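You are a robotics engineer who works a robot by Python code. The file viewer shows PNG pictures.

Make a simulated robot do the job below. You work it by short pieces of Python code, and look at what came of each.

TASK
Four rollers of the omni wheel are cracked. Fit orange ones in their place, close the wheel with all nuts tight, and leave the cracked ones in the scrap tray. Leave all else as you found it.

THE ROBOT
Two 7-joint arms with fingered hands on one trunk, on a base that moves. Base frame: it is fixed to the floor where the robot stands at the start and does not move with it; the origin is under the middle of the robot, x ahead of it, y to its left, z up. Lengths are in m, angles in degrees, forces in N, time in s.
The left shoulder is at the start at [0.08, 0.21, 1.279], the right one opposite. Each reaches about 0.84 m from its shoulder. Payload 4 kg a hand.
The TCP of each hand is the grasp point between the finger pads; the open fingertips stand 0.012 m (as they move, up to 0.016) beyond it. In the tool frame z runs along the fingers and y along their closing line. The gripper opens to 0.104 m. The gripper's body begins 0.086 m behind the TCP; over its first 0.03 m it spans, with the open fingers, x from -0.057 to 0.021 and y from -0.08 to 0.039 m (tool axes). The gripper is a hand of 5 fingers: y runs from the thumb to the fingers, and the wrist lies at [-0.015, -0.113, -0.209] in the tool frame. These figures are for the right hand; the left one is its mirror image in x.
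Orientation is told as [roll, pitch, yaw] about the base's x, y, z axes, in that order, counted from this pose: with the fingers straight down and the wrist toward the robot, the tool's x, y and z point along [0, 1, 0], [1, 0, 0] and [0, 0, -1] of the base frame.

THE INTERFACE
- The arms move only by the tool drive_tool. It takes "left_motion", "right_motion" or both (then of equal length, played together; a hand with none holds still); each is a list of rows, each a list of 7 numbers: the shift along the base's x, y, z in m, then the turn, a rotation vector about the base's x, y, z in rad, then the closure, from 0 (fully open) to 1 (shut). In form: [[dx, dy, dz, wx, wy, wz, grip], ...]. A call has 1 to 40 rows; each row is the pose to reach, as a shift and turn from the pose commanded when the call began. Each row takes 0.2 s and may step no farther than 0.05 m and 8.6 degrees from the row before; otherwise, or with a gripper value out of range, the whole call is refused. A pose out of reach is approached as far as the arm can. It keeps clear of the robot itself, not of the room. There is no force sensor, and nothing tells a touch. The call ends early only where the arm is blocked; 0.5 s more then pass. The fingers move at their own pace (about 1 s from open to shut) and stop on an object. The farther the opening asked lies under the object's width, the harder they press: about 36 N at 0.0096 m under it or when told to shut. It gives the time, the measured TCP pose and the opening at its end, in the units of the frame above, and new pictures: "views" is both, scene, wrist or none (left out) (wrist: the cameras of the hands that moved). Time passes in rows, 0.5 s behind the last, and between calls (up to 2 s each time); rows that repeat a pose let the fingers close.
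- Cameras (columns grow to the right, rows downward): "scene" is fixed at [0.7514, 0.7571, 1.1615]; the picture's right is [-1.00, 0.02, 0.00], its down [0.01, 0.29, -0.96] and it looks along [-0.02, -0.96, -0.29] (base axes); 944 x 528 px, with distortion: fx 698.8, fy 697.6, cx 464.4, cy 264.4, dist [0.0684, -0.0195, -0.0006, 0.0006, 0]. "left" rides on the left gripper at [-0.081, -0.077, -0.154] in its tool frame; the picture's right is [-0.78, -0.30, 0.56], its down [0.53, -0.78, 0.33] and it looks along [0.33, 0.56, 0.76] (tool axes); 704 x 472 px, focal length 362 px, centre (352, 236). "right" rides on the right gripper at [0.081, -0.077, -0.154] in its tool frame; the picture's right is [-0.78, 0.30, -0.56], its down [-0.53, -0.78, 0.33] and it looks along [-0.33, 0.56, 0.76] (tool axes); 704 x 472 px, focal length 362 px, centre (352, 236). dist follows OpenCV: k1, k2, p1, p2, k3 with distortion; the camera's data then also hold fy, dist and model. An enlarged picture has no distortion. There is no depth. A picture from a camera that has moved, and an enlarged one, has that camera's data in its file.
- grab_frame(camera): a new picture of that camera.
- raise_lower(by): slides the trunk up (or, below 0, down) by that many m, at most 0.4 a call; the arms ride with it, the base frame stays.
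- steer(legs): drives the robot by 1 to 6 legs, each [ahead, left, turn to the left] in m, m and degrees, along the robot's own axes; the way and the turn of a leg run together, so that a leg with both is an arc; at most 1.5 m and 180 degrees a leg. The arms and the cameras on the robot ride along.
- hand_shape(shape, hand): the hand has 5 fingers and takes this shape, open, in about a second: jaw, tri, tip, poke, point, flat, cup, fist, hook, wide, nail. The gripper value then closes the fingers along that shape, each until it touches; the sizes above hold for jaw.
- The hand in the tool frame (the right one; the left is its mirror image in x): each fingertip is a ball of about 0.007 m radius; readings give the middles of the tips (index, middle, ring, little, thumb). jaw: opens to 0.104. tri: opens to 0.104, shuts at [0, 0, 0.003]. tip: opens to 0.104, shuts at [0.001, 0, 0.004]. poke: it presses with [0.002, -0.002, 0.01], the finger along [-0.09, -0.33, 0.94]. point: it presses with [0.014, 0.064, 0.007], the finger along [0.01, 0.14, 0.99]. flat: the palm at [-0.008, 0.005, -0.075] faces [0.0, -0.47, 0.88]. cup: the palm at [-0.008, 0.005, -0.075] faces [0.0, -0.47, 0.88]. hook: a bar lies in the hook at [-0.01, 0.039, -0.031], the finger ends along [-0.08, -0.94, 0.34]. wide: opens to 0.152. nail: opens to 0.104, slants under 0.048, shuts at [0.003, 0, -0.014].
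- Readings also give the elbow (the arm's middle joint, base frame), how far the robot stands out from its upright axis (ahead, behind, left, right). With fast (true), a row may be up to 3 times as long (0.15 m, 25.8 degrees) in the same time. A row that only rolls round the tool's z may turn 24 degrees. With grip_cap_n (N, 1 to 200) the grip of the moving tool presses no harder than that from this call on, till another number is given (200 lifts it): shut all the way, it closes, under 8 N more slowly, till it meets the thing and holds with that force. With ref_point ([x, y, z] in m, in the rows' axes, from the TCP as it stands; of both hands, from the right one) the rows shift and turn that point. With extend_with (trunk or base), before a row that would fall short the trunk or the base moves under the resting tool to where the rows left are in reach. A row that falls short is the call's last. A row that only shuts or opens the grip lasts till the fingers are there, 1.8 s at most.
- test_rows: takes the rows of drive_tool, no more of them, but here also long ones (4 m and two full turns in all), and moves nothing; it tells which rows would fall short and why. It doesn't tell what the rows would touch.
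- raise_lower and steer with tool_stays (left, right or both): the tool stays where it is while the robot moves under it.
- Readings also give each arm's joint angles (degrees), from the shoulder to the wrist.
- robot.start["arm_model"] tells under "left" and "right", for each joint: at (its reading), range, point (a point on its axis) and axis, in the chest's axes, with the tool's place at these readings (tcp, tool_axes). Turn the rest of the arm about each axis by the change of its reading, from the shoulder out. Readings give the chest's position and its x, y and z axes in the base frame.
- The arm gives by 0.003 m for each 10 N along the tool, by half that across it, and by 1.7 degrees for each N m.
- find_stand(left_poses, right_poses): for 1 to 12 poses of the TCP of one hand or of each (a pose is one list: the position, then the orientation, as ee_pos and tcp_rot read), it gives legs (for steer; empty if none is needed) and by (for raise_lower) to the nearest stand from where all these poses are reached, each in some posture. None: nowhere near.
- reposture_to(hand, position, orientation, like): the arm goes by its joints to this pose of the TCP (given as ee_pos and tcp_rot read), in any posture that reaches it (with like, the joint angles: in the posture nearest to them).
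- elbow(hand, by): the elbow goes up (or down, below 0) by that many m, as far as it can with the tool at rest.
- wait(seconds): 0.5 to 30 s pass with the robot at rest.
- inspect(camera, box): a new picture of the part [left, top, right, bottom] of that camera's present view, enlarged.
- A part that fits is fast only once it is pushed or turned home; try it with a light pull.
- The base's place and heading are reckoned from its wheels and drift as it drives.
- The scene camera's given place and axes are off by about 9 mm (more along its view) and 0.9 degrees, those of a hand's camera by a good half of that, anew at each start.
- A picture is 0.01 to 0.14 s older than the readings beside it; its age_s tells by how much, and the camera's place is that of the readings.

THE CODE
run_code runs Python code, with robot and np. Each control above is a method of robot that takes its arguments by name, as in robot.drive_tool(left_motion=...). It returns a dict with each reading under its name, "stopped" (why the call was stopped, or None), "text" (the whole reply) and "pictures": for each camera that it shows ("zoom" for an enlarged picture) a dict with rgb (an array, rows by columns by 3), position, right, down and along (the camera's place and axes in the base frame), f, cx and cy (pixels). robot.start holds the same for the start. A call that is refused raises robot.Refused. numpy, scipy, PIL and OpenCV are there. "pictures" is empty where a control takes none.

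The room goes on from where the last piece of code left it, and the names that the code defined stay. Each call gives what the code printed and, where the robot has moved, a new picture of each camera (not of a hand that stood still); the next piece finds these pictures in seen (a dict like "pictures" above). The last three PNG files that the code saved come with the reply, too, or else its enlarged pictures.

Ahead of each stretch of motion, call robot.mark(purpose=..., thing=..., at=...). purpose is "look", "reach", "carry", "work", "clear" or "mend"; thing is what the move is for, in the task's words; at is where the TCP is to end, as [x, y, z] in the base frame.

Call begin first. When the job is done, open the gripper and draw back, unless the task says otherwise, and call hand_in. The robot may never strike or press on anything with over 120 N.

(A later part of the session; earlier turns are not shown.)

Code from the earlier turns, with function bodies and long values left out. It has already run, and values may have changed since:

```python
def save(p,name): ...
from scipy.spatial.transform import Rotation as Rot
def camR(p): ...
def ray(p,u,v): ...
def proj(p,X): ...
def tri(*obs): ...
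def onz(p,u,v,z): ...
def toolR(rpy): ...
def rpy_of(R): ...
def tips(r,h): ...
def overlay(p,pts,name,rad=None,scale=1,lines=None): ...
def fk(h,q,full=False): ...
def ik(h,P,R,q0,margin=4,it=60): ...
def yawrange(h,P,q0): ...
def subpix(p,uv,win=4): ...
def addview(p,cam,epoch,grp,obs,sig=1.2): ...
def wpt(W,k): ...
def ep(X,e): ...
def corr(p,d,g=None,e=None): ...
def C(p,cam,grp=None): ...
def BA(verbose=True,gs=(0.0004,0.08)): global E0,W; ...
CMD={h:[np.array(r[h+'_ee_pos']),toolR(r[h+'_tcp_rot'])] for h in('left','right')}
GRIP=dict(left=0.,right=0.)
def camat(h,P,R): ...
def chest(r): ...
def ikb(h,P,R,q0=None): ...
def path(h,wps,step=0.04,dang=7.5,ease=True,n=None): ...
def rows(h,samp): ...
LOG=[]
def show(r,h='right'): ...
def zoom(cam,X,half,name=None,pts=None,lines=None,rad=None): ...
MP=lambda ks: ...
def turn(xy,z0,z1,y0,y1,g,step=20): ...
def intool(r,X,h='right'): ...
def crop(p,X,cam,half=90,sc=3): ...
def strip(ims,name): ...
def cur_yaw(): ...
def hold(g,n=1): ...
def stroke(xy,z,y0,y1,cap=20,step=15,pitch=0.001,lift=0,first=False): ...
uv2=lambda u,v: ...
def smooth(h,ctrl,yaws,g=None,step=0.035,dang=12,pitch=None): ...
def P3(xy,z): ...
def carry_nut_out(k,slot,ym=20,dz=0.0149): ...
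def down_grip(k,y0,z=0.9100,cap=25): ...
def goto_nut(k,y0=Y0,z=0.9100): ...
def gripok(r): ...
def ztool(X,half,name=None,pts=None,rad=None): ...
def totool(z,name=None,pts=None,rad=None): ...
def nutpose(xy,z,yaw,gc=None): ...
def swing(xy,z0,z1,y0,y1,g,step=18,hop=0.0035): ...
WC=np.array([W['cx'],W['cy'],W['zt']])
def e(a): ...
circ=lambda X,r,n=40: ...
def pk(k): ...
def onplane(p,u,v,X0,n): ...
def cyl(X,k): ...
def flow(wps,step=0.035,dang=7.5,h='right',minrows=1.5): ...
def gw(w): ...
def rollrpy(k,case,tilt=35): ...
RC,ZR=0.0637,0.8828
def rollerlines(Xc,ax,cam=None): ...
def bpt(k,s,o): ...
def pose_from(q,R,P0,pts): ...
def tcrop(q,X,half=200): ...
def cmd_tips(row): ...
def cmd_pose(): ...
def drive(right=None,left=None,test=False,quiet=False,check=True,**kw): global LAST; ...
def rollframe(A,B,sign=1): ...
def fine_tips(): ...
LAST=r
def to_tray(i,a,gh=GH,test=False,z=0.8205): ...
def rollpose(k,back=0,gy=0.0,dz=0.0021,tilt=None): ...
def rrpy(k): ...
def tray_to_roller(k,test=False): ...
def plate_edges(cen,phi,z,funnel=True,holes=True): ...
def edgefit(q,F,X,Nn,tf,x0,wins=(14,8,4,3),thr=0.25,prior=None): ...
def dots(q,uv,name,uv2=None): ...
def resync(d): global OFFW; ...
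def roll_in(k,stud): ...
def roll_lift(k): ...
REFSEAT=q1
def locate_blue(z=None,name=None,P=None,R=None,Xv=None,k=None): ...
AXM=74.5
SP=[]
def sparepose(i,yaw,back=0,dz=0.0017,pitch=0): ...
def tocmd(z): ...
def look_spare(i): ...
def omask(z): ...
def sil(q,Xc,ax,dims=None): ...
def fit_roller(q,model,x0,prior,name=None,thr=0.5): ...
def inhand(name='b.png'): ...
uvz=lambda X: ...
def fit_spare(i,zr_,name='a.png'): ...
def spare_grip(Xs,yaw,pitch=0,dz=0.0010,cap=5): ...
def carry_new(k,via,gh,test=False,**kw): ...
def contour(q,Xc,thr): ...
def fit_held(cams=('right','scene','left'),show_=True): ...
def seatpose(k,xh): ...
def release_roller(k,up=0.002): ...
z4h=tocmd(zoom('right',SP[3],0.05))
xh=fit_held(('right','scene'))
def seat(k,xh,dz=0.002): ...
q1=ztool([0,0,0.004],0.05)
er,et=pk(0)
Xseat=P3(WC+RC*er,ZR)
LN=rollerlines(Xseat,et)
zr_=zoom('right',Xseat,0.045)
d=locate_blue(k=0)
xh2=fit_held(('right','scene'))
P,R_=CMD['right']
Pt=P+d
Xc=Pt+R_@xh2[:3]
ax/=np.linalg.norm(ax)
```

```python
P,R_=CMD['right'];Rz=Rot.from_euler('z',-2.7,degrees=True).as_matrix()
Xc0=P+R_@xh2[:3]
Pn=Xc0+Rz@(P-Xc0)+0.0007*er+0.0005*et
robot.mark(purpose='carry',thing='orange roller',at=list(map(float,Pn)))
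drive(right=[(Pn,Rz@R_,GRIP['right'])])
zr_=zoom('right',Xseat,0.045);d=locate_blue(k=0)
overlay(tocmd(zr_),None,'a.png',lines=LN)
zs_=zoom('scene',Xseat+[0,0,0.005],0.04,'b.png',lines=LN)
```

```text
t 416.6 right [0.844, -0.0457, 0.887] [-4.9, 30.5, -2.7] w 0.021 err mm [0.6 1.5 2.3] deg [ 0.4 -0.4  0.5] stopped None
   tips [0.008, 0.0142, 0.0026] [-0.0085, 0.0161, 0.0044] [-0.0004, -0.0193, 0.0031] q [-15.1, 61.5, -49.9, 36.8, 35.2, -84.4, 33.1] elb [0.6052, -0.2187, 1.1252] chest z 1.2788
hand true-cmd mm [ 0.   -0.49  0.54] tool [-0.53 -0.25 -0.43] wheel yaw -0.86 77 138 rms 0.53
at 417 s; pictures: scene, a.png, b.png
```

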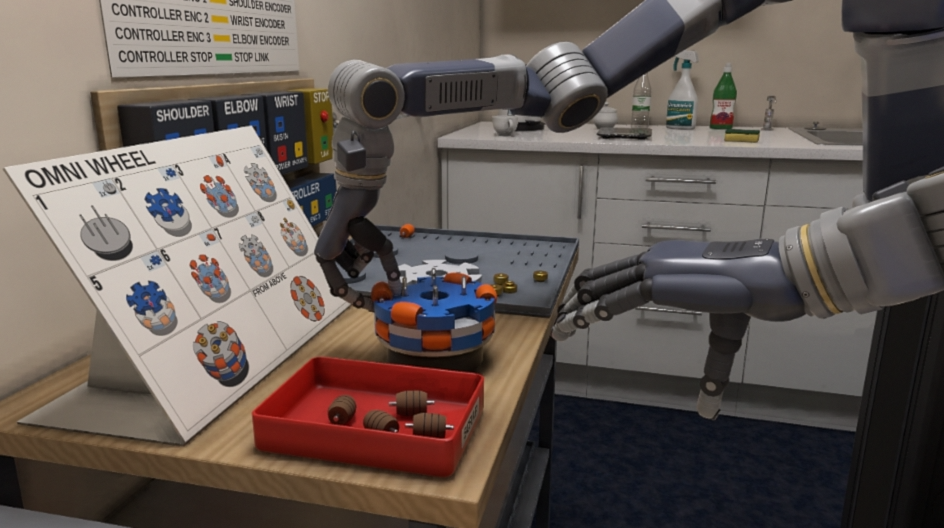

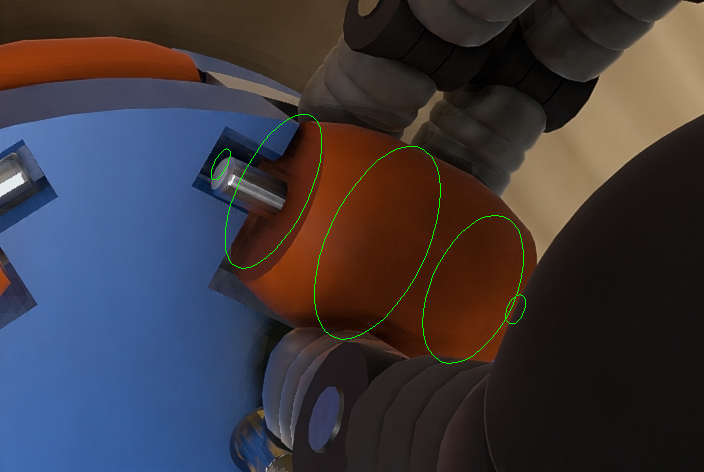

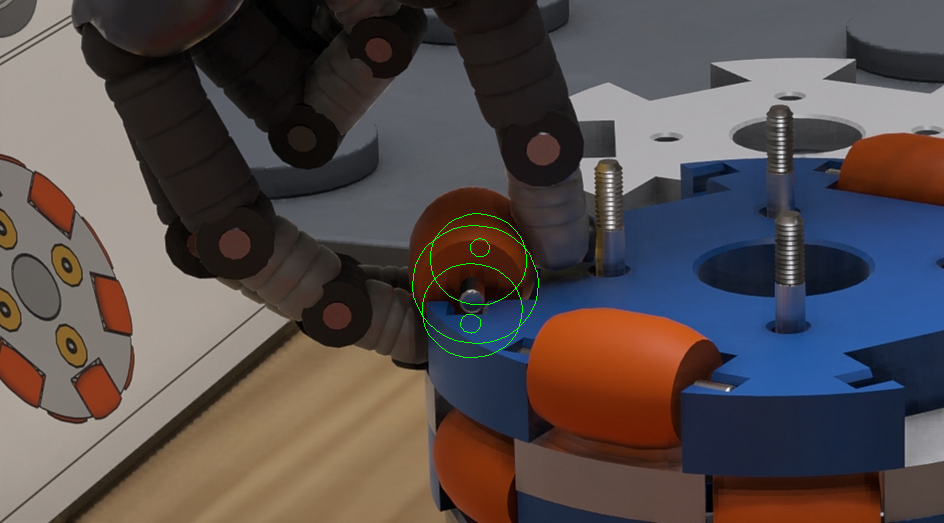

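```python
release_roller(0,up=0.001)
zr_=zoom('right',Xseat,0.045);d=locate_blue(k=0)
overlay(tocmd(zr_),None,'a.png',lines=LN)
zs_=zoom('scene',WC,0.085,'b.png',lines=LN)
zl_=zoom('left',Xseat+[0,0,0.005],0.045,'c.png',lines=LN)
```

```text
t 418.3 right [0.8617, -0.0449, 0.9074] [-5.1, 31.1, -3.3] w 0.0315 err mm [ 0.5  0.7 -0.2] deg [ 0.3  0.3 -0. ] stopped None
   tips [0.0086, 0.023, 0.0037] [-0.0093, 0.0225, 0.0036] [0.0001, -0.0238, 0.0031] q [-17.8, 66.4, -48.1, 29.6, 36.4, -84.4, 30.6] elb [0.6161, -0.2012, 1.146] chest z 1.2791
hand true-cmd mm [ 0.38  0.38 -0.24] tool [ 0.41  0.43 -0.02] wheel yaw -0.57 79 134 rms 0.48
at 418 s; pictures: scene, right, a.png, b.png, c.png
```

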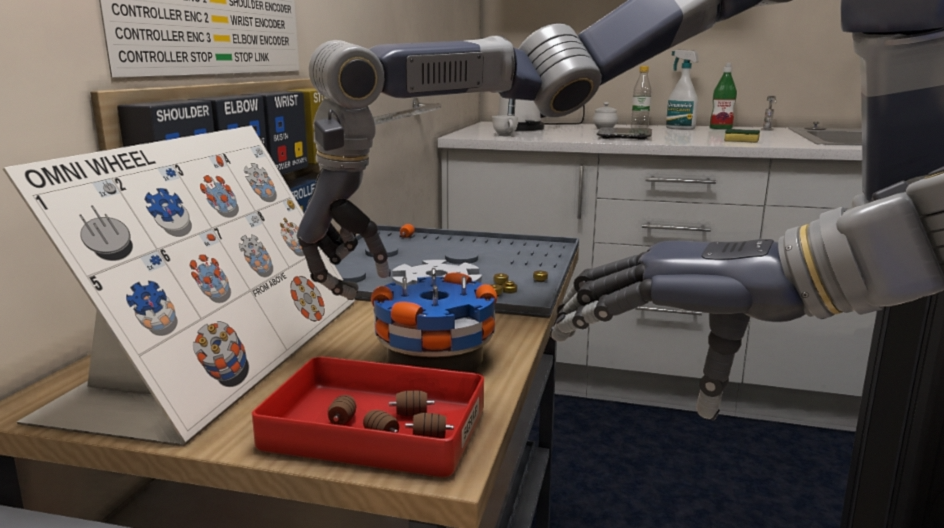

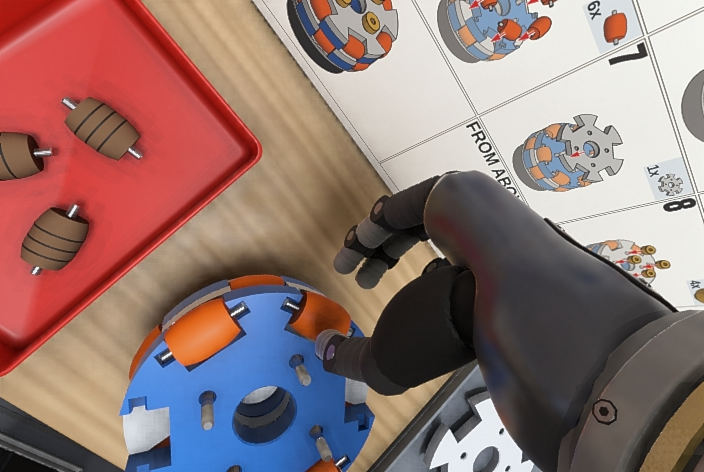

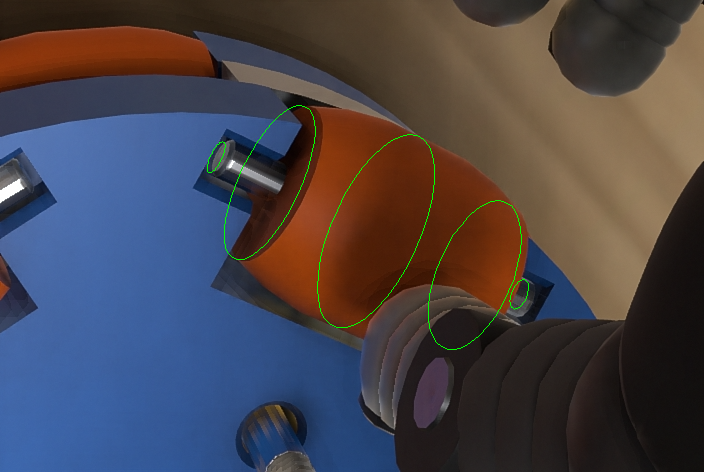

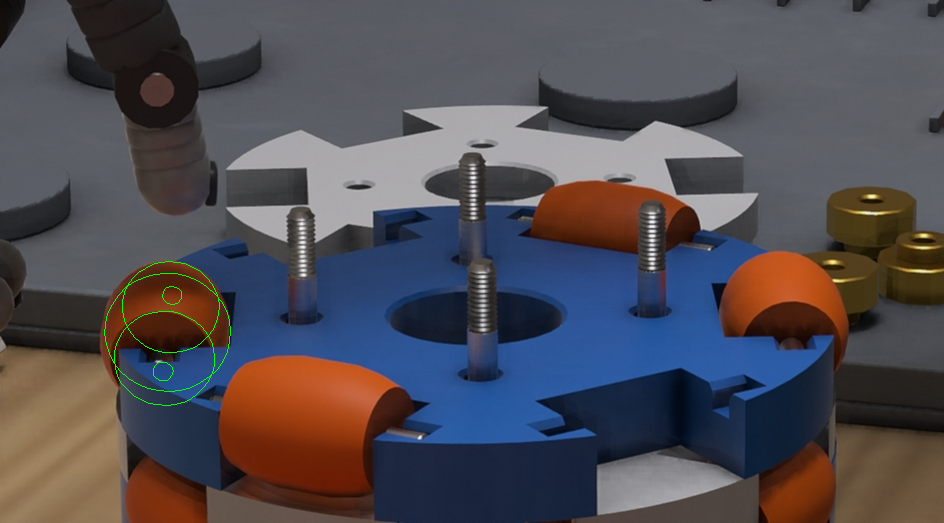

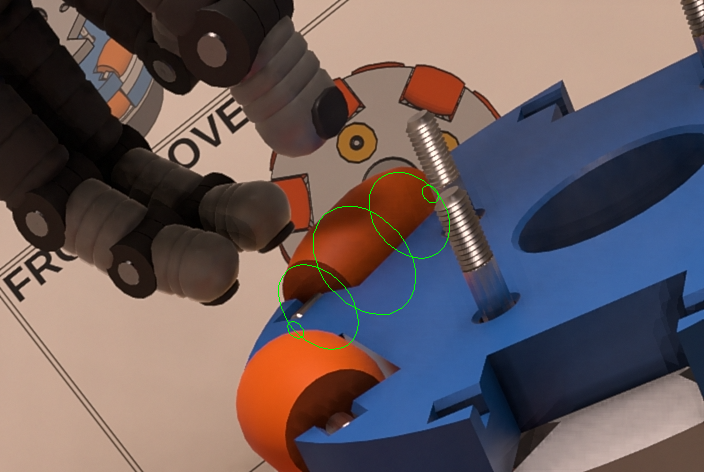

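```python
import inspect as _i
print(SP, AXM, rrpy(5), rrpy(2))
for dz in (0.05,0.07,0.09,0.11):
    Pg,Rg=sparepose(3,-15.5,0)
    P,R_=CMD['right']
    rw=rows('right',[(P+[0,-0.1,0.08],toolR([0,10,-10]),0.7),(Pg+[0,0,dz+0.04],Rg,0.7),(Pg+[0,0,dz],Rg,0.7)])
    print(dz,robot.test_rows(right_motion=rw)['text'][:300])
```

```text
[array([ 0.6369, -0.4545,  0.8183]), array([ 0.5867, -0.4399,  0.8181]), array([ 0.6183, -0.5194,  0.8177]), array([ 0.8527, -0.6513,  0.8182])] 74.5 [  0.      31.     -56.6492] [  0.      31.     123.3508]
0.05 every row is in reach
right fingertips at the last pose, as now bent (base frame): [[0.878, -0.648, 0.867], [0.873, -0.665, 0.866], [0.842, -0.673, 0.927], [0.837, -0.684, 0.934], [0.83, -0.644, 0.867]]
0.07 every row is in reach
right fingertips at the last pose, as now bent (base frame): [[0.878, -0.648, 0.887], [0.873, -0.665, 0.886], [0.842, -0.673, 0.947], [0.837, -0.684, 0.954], [0.83, -0.644, 0.887]]
0.09 every row is in reach
right fingertips at the last pose, as now bent (base frame): [[0.878, -0.648, 0.907], [0.873, -0.665, 0.906], [0.842, -0.673, 0.967], [0.837, -0.684, 0.974], [0.83, -0.644, 0.907]]
0.11 every row is in reach
right fingertips at the last pose, as now bent (base frame): [[0.878, -0.648, 0.927], [0.873, -0.665, 0.926], [0.842, -0.673, 0.987], [0.837, -0.684, 0.994], [0.83, -0.644, 0.927]]
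at 418 s; pictures: scene
```

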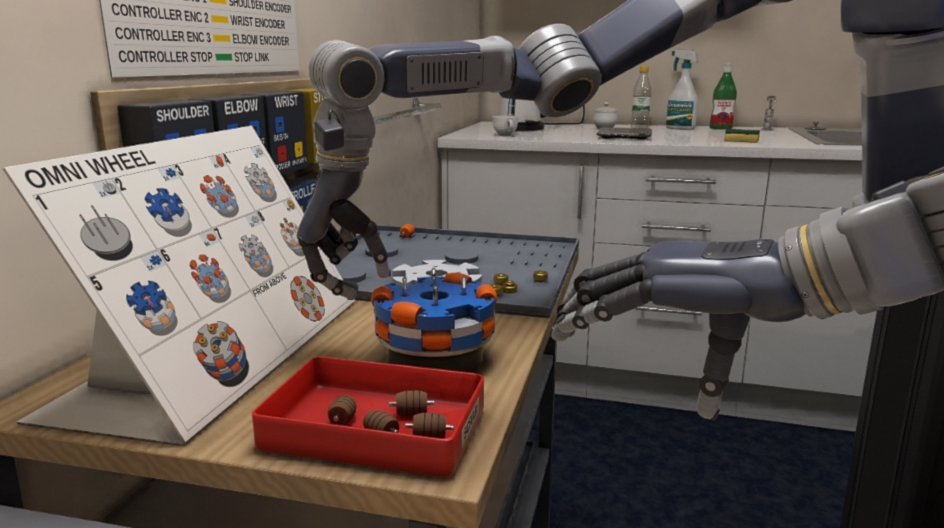

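```python
for r in LOG[-14:]:
    print(r['time'],np.round(r['right_ee_pos'],4),r['right_tcp_rot'],r['right_grip_width'])
Pg,Rg=sparepose(3,-15.5,0)
for dz in (0.05,0.07,0.09): print(ikb('right',Pg+[0,0,dz],Rg))
Pe,Re=rollpose(5)
for dz in (0,0.07): print(ikb('right',Pe+[0,0,dz],Re))
zoom('scene',SP[3]+[0,0,0.05],0.25,'a.png')
save(z4h,'b.png') if 'rgb' in z4h else None
```

```text
385.3 [ 0.6515 -0.2691  0.9314] [0.4, -0.2, 125.1] 0.0355
387.6 [ 0.6373 -0.4516  0.8494] [0.2, -0.2, 164.6] 0.0355
389.8 [ 0.6388 -0.4499  0.8205] [0.2, -0.2, 164.5] 0.0242
390.9 [ 0.6382 -0.4523  0.8316] [0.2, -0.2, 164.5] 0.0229
395.3 [ 0.714  -0.051   0.9022] [-0.1, 30.7, -176.7] 0.0208
396.7 [ 0.7148 -0.0524  0.8877] [1.9, 30.8, -178.8] 0.0207
399.0 [ 0.6967 -0.0518  0.9091] [1.8, 30.8, -178.8] 0.0328
404.9 [ 0.6206 -0.5192  0.8488] [0.3, -0.1, -15.2] 0.0373
407.2 [ 0.6215 -0.5173  0.8195] [0.2, -0.2, -15.2] 0.0221
408.3 [ 0.6209 -0.5159  0.8325] [0.2, 0.0, -15.2] 0.0212
414.2 [ 0.8439 -0.0476  0.9009] [0.0, 30.9, 3.6] 0.0201
415.9 [ 0.8439 -0.0459  0.8874] [-5.0, 30.6, -0.3] 0.0198
416.6 [ 0.844  -0.0457  0.887 ] [-4.9, 30.5, -2.7] 0.021
418.3 [ 0.8617 -0.0449  0.9074] [-5.1, 31.1, -3.3] 0.0315
(array([ 38.,  69., -30.,   6.,  56., -42., -45.]), False, array([ 0.525, -0.433,  1.156]), array([ 0.743, -0.63 ,  1.091]))
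(array([ 39.,  69., -31.,   8.,  54., -45., -41.]), True, array([ 0.521, -0.437,  1.155]), array([ 0.739, -0.635,  1.099]))
(array([ 41.,  68., -32.,  15.,  51., -49., -37.]), True, array([ 0.512, -0.441,  1.151]), array([ 0.739, -0.635,  1.119]))
(array([  2.,  49., -50.,  61.,  30., -96.,  87.]), True, array([ 0.559, -0.284,  1.074]), array([ 0.808, -0.123,  1.123]))
(array([   7.,   61.,  -62.,   66.,   46., -101.,   94.]), True, array([ 0.588, -0.317,  1.125]), array([ 0.808, -0.123,  1.192]))
at 418 s; pictures: a.png, b.png
```

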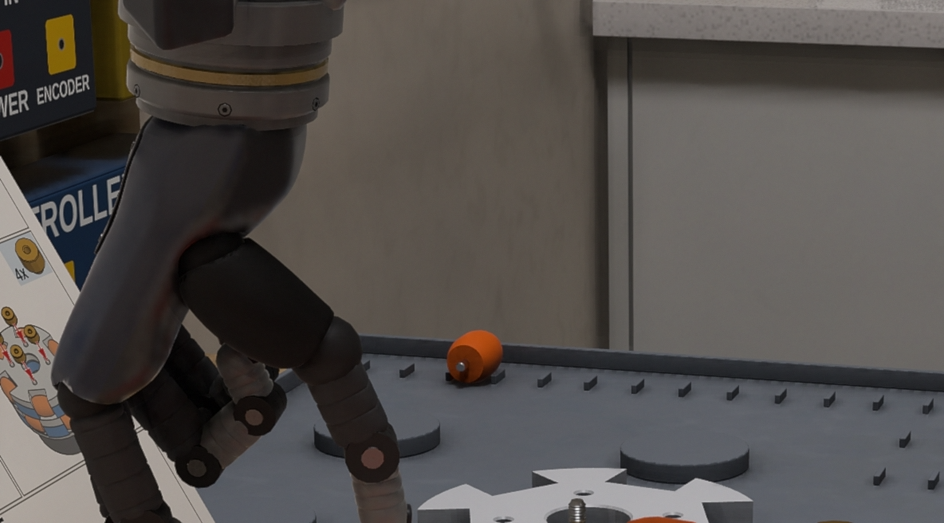

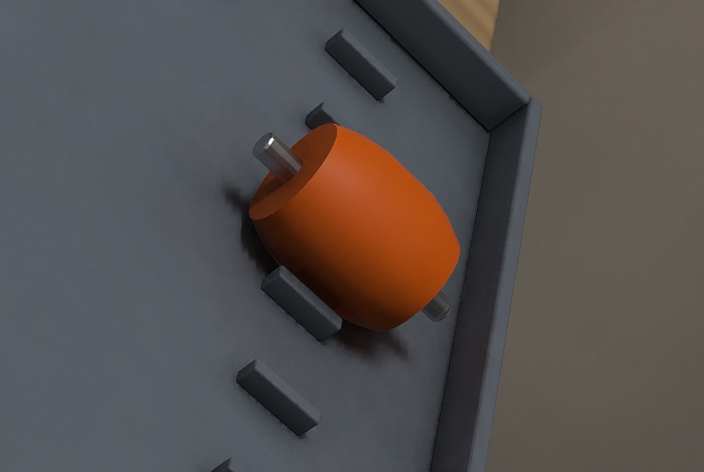

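```python
Pg,Rg=sparepose(3,-15.5,0.030)
robot.mark(purpose='reach',thing='orange roller',at=list(map(float,sparepose(3,-15.5,0)[0])))
g=gw(0.037)
s=flow([(np.array([0.858,-0.10,0.945]),[-3,24,-5],gw(0.033)),(np.array([0.85,-0.35,0.955]),[0,10,-11],g),(Pg+[0,0,0.08],[0,0,-15.5],g)],step=0.045)
drive(right=s)
z0=LAST['right_ee_pos'][2];c0=LAST['chest position'][2]
r=robot.raise_lower(by=-0.08);LAST=r;LOG.append(r)
print(r['right_ee_pos'],r['left_ee_pos'],r['chest position'],z0,c0,r['stopped'])
for h in CMD: CMD[h][0]=CMD[h][0]+[0,0,-0.08]
zr_,zs_=look_spare(3)
Xs=fit_spare(3,zr_,'c.png');print(Xs,SP[3],CMD['right'][0])
```

```text
t 422.0 right [0.8534, -0.6521, 0.9286] [0.6, 0.2, -15.1] w 0.0365 err mm [ 0.7 -0.8 -1.3] deg [0.6 0.  0.4] stopped None
   tips [0.0081, 0.0244, 0.0042] [-0.0091, 0.0249, 0.0034] [0.0007, -0.0259, 0.0029] q [42.5, 68.0, -33.8, 20.1, 51.1, -52.7, -33.4] elb [0.5059, -0.4466, 1.1495] chest z 1.2767
[0.8527, -0.6511, 0.8509] [0.6094, 0.2584, 0.8595] [0.3071, -0.006, 1.1991] 0.9286 1.2767 None
fit [0.0016 0.0021 0.1152] 217 296 rms 0.81
[ 0.8543 -0.6492  0.8177] [ 0.8527 -0.6513  0.8182] [ 0.8527 -0.6513  0.8499]
at 423 s; pictures: scene, right, left, a.png, b.png, c.png
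```

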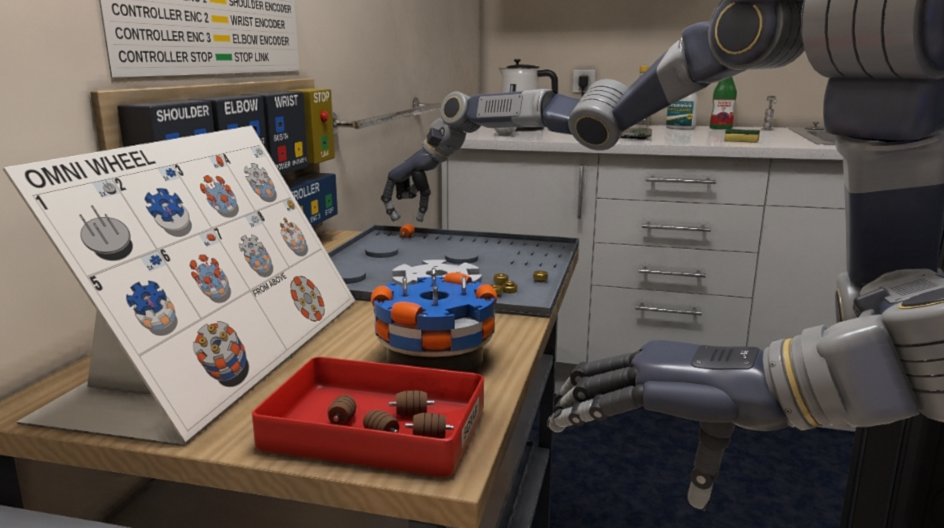

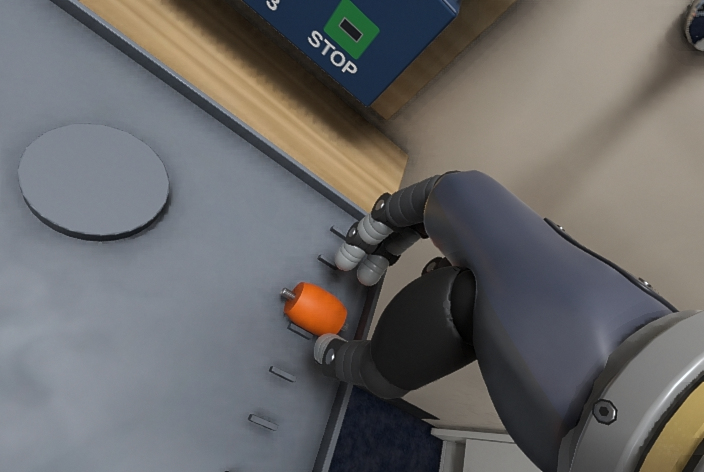

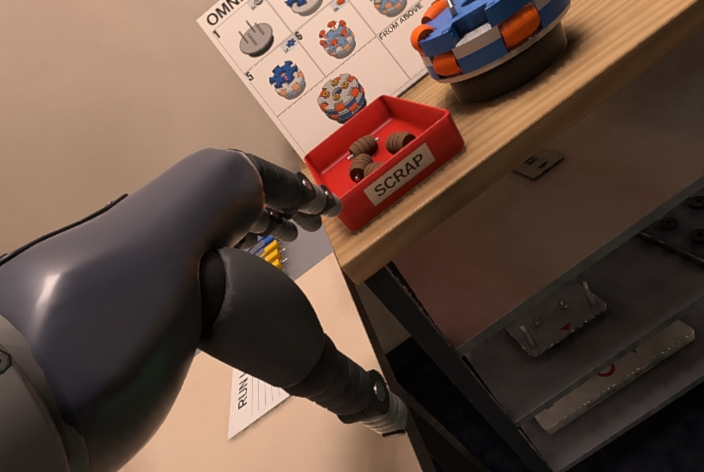

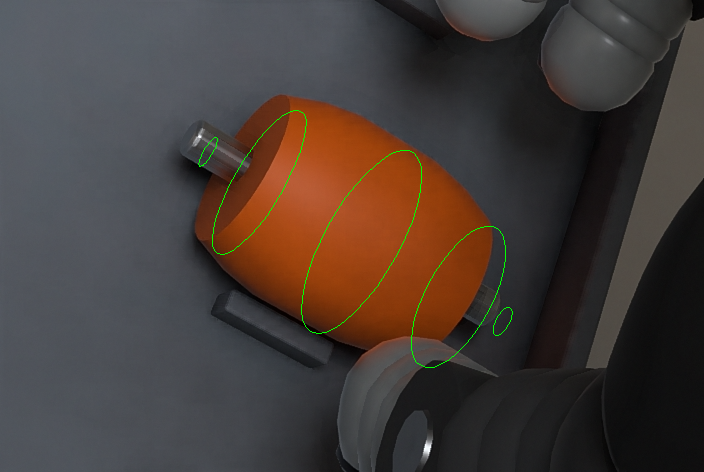

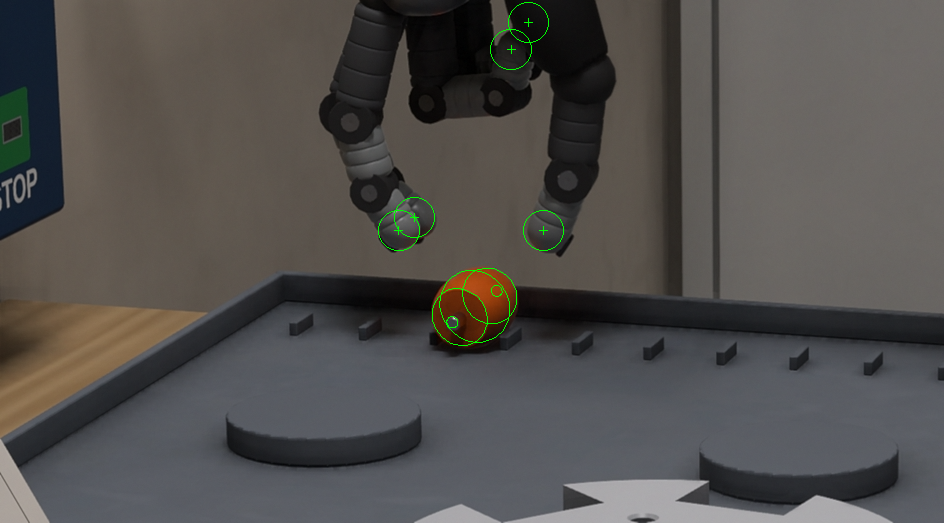

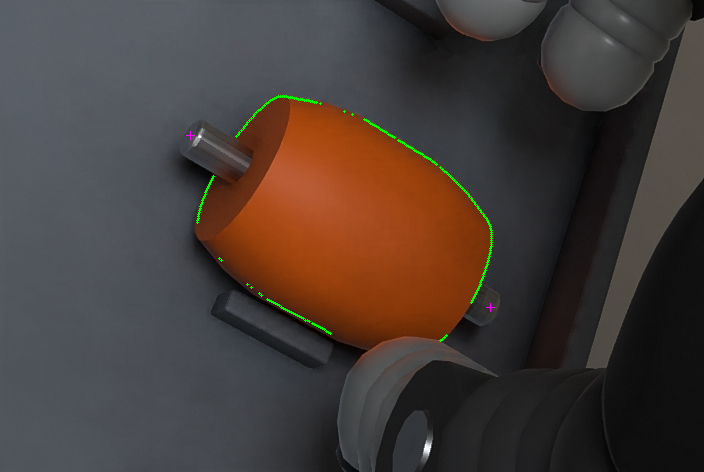

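```python
spare_grip(Xs,-15.5)
x0_,q=inhand('a.png')
zs_=zoom('scene',Xs+[0,0,0.01],0.05,'b.png')
```

```text
t 425.8 right [0.8533, -0.6497, 0.8191] [0.3, 0.0, -15.2] w 0.023 err mm [-1.  -0.5  0.4] deg [ 0.3 -0.1  0.3] stopped None
   tips [0.009, 0.0183, 0.0044] [-0.0085, 0.0166, 0.0033] [-0.0005, -0.0174, 0.0029] q [40.4, 67.7, -33.7, 13.6, 53.8, -47.6, -37.7] elb [0.5119, -0.4415, 1.0715] chest z 1.1991
fit [ 0.0013  0.0002 -0.0009  0.0089  0.0381] 231 284 rms 0.73
at 426 s; pictures: scene, right, a.png, b.png
```

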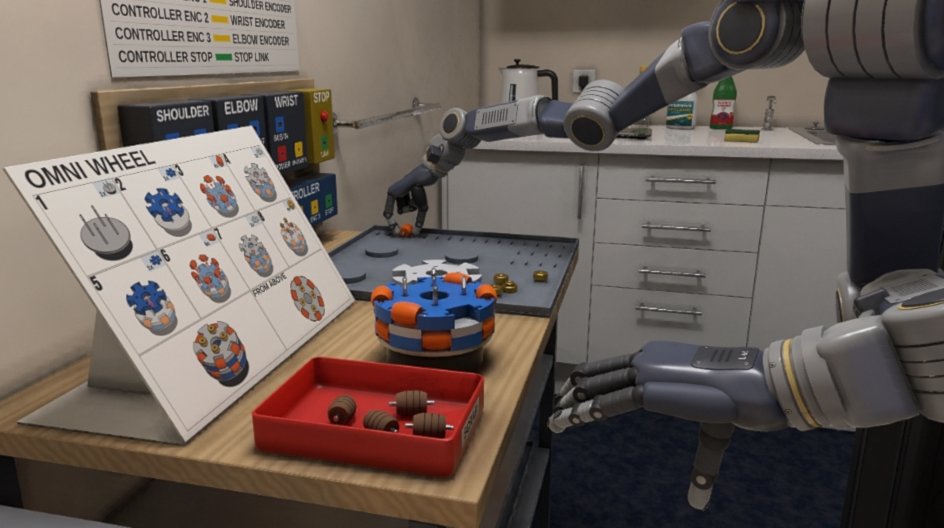

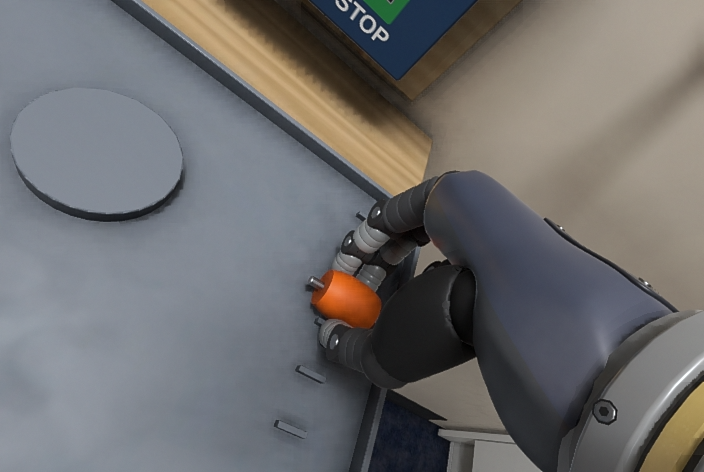

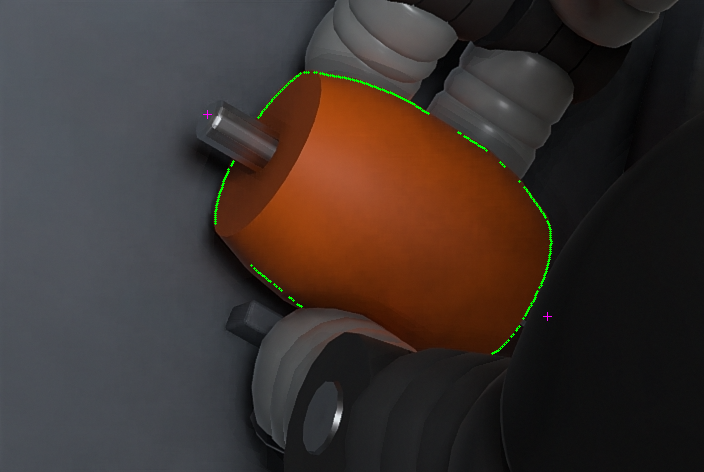

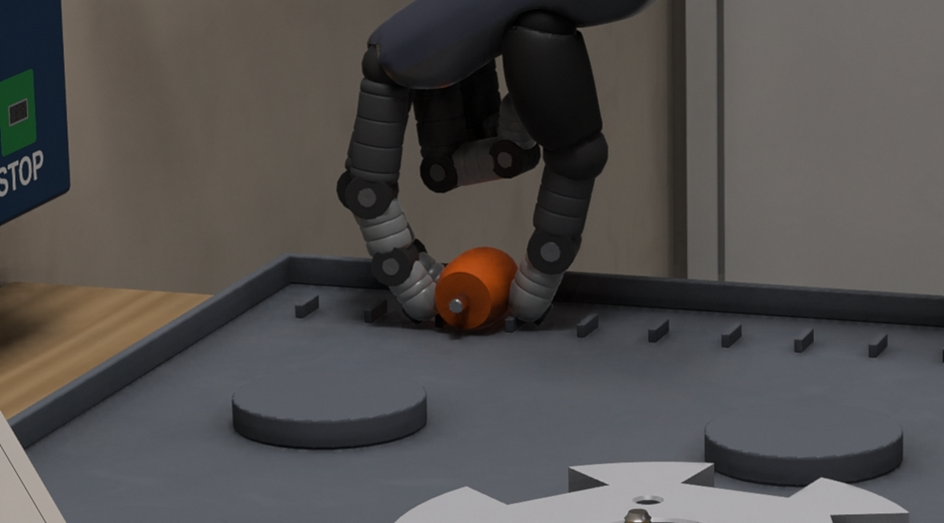

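```python
P,R_=CMD['right'];g=GRIP['right']
robot.mark(purpose='carry',thing='orange roller',at=list(map(float,rollpose(5)[0])))
drive(right=[(P+[0,0,h],R_,g) for h in(0.003,0.008,0.013)])
x1_,q=inhand('a.png')
```

```text
t 427.6 right [0.8554, -0.6465, 0.831] [0.3, 0.1, -15.2] w 0.0217 err mm [ 1.1  2.7 -0.7] deg [0.3 0.  0.3] stopped None
   tips [0.0081, 0.0178, 0.0034] [-0.0095, 0.0166, 0.004] [0.0002, -0.0167, 0.0033] q [41.5, 66.9, -34.6, 18.1, 52.2, -49.9, -34.4] elb [0.5059, -0.4444, 1.0665] chest z 1.1991
fit [ 0.0013  0.0002 -0.0011  0.0021  0.0123] 229 279 rms 0.80
at 428 s; pictures: scene, right, a.png
```

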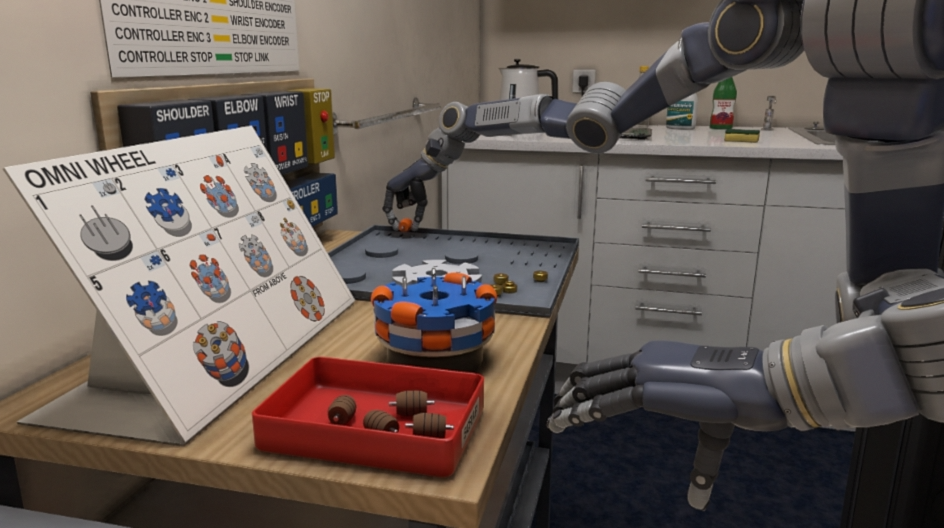

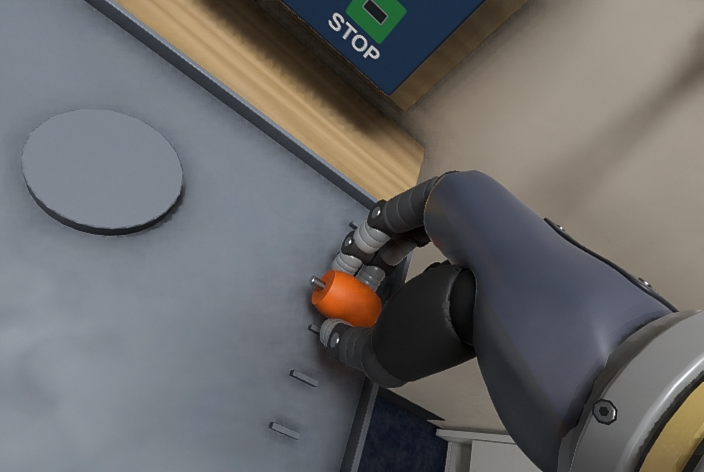

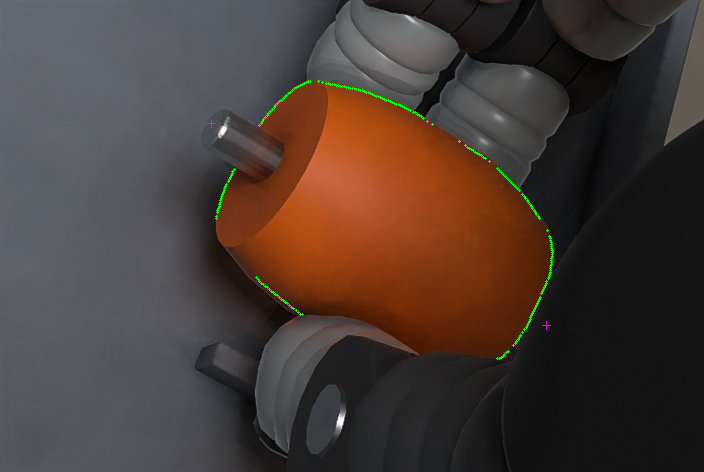

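```python
via5=[(np.array([0.845,-0.58,0.855]),0.05),(np.array([0.83,-0.40,0.875]),0.35),(np.array([0.82,-0.22,0.915]),0.85)]
carry_new(5,via5,x1_[:3],test=True)
print([ (j['range']) for j in robot.start['arm_model']['right']['joints']] if 'joints' in robot.start['arm_model']['right'] else robot.start['arm_model']['right'])
P,R_=CMD['right'];Pe,Re=rollpose(5)
for ex in ([0,0,0],[5,0,0],[-5,0,0],[0,0,-5]):
  print(robot.test_rows(right_motion=rows('right',[(Pe+[0,0,0.05],toolR(rrpy(5)+ex),0.8),(Pe,toolR(rrpy(5)+ex),0.8)]))['text'][:200])
```

```text
every row is in reach
right fingertips at the last pose, as now bent (base frame): [[0.828, -0.111, 0.888], [0.813, -0.12, 0.888], [0.807, -0.14, 0.956], [0.799, -0.148, 0.961], [0.805, -0.091, 0.906]]
{'at': [9.32, 8.87, 15.87, 141.53, 14.09, -115.27, -15.61], 'range': [[-107.0, 107.0], [-66.0, 124.0], [-147.0, 147.0], [2.0, 147.0], [-164.0, 164.0], [-115.0, 115.0], [-172.0, 172.0]], 'point': [[0.0769, -0.2098, 0.0703], [0.0771, -0.2098, 0.0003], [0.091, -0.2121, -0.0886], [0.1055, -0.2089, -0.299], [0.1314, -0.2253, -0.2059], [0.2201, -0.2751, -0.029], [0.2624, -0.2752, -0.0848]], 'axis': [[0.0023, -0.0001, -1.0], [-0.162, -0.9868, -0.0002], [0.1544, -0.0251, -0.9877], [-0.4223, -0.9054, -0.043], [0.4348, -0.244, 0.8668], [-0.216, -0.9628, -0.1627], [0.6049, -0.0011, -0.7963]], 'slides': [False, False, False, False, False, False, False], 'tcp': [0.3344, -0.2603, -0.2378], 'tool_axes': [[0.0018, 1.0, -0.0001], [1.0, -0.0018, 0.0039], [0.0039, -0.0001, -1.0]]}
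every row is in reach
right fingertips at the last pose, as now bent (base frame): [[0.83, -0.111, 0.873], [0.815, -0.12, 0.872], [0.809, -0.14, 0.941], [0.801, -0.148, 0.945], [0.806, -0.091, 0.891]]
every row is in reach
right fingertips at the last pose, as now bent (base frame): [[0.83, -0.112, 0.873], [0.815, -0.119, 0.872], [0.804, -0.142, 0.939], [0.795, -0.149, 0.943], [0.806, -0.091, 0.891
every row is in reach
right fingertips at the last pose, as now bent (base frame): [[0.829, -0.111, 0.872], [0.815, -0.12, 0.873], [0.814, -0.138, 0.942], [0.806, -0.146, 0.948], [0.806, -0.091, 0.891
every row is in reach
right fingertips at the last pose, as now bent (base frame): [[0.829, -0.113, 0.873], [0.813, -0.119, 0.872], [0.806, -0.14, 0.941], [0.797, -0.146, 0.945], [0.807, -0.09, 0.891]
at 428 s; pictures: scene
```

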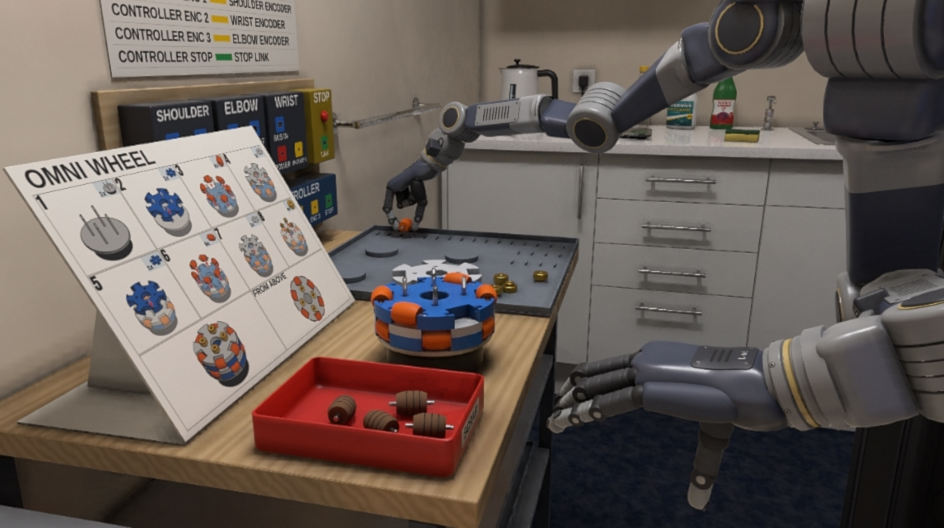

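```python
carry_new(5,via5,x1_[:3])
d=locate_blue(k=5,name='a.png');
xh=fit_held(('right','scene'))
er,et=pk(5);Xseat=P3(WC+RC*er,ZR);LN=rollerlines(Xseat,et)
zs_=zoom('scene',Xseat+[0,0,0.01],0.05,'c.png',lines=LN)
```

```text
t 433.5 right [0.8139, -0.1044, 0.9006] [0.3, 31.1, -56.6] w 0.0212 err mm [0.8 1.3 0.6] deg [ 0.2 -0.2 -0.1] stopped None
   tips [0.0092, 0.0182, 0.0024] [-0.0095, 0.0166, 0.004] [-0.0002, -0.019, 0.0032] q [-1.6, 54.2, -38.8, 68.7, 27.0, -111.4, 85.3] elb [0.5773, -0.2703, 1.0085] chest z 1.198
hand true-cmd mm [ 1.28  0.74 -0.16] tool [1.48 0.16 0.09] wheel yaw -0.47 78 119 rms 0.46
256 203 | 86 50 | in hand [ 0.001   0.0001 -0.0002 -0.0145 -0.0152 -0.      0.     -6.5004 -0.4128]
at 433 s; pictures: scene, right, a.png, b.png, c.png
```

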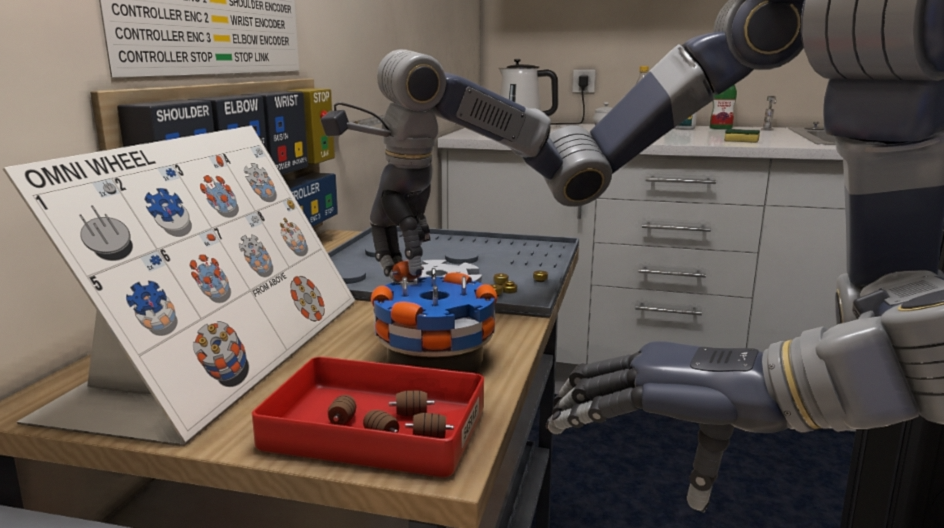

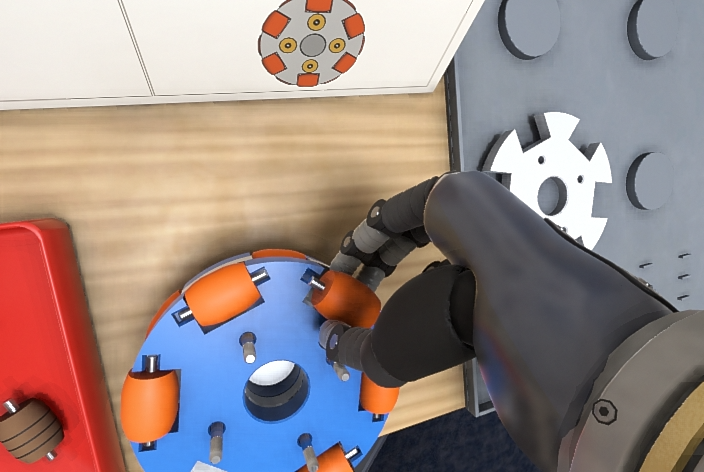

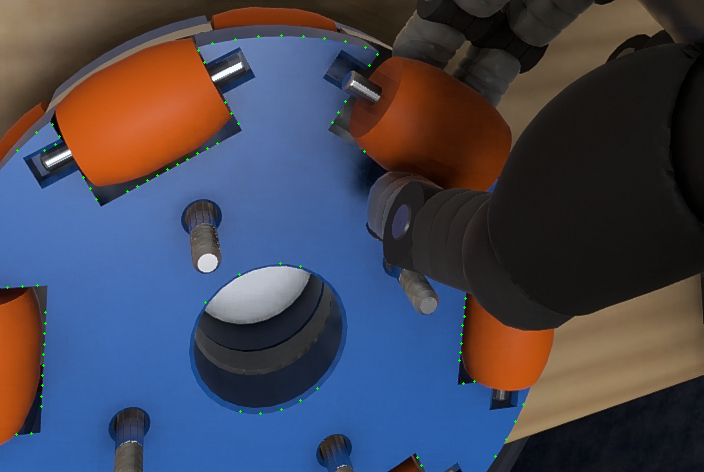

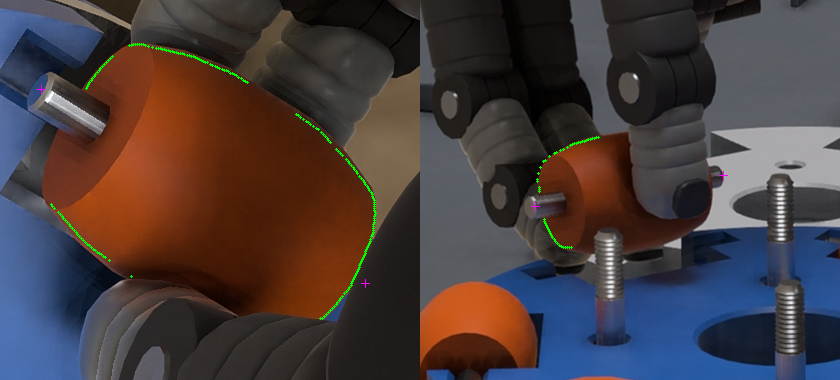

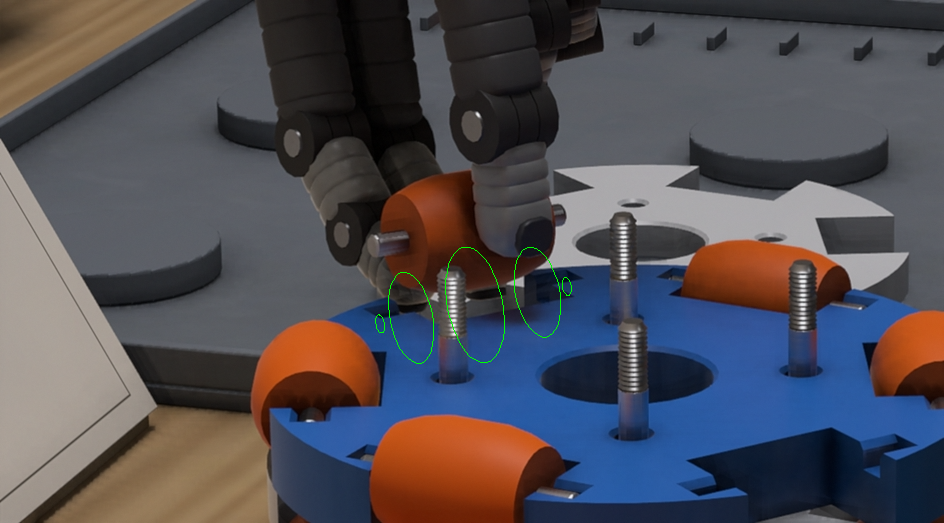

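```python
resync(d)
Pe,Rn=seatpose(5,xh);g=GRIP['right']
drive(right=[(Pe+[0,0,h],Rn,g) for h in(0.0155,0.013,0.010,0.0065,0.0035)])
zr_=zoom('right',Xseat,0.045);d=locate_blue(k=5)
overlay(tocmd(zr_),None,'a.png',lines=LN)
xh2=fit_held(('right','scene'))
zs_=zoom('scene',Xseat+[0,0,0.005],0.04,'c.png',lines=LN)
def held_err(k,xh2,d):
    er,et=pk(k);Xseat=P3(WC+RC*er,ZR)
    P,R_=CMD['right'];Pt=P+d
    Xc=Pt+R_@xh2[:3];ax=R_@np.array([1,xh2[3],xh2[4]]);ax/=np.linalg.norm(ax)
    for nm,X in(('c',Xc),('+t',Xc+0.02*ax),('-t',Xc-0.02*ax)):
        v=X-Xseat;print(nm,'radial %.1f tang %.1f z %.1f'%(v@er*1000,v@et*1000,v[2]*1000))
held_err(5,xh2,d)
```

```text
t 435.0 right [0.8127, -0.1057, 0.8876] [-0.7, 30.7, -57.0] w 0.0185 err mm [-0.4 -0.6  1.3] deg [ 0.1 -0.6  0.3] stopped None
   tips [0.0091, 0.0161, 0.0031] [-0.0087, 0.0161, 0.0039] [0.0001, -0.0188, 0.0028] q [-1.8, 53.3, -39.4, 67.8, 26.1, -110.4, 85.1] elb [0.5777, -0.2699, 1.0071] chest z 1.1981
hand true-cmd mm [-0.37 -0.86  1.16] tool [-0.81 -0.15 -1.24] wheel yaw -0.55 73 116 rms 0.51
218 165 | 77 35 | in hand [  0.0005  -0.0003   0.0003  -0.0496  -0.021    0.       0.      -2.8033 -10.4735]
c radial -0.1 tang -1.3 z 4.5
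+t radial -0.6 tang 18.7 z 5.0
-t radial 0.5 tang -21.3 z 4.1
at 435 s; pictures: scene, right, a.png, b.png, c.png
```

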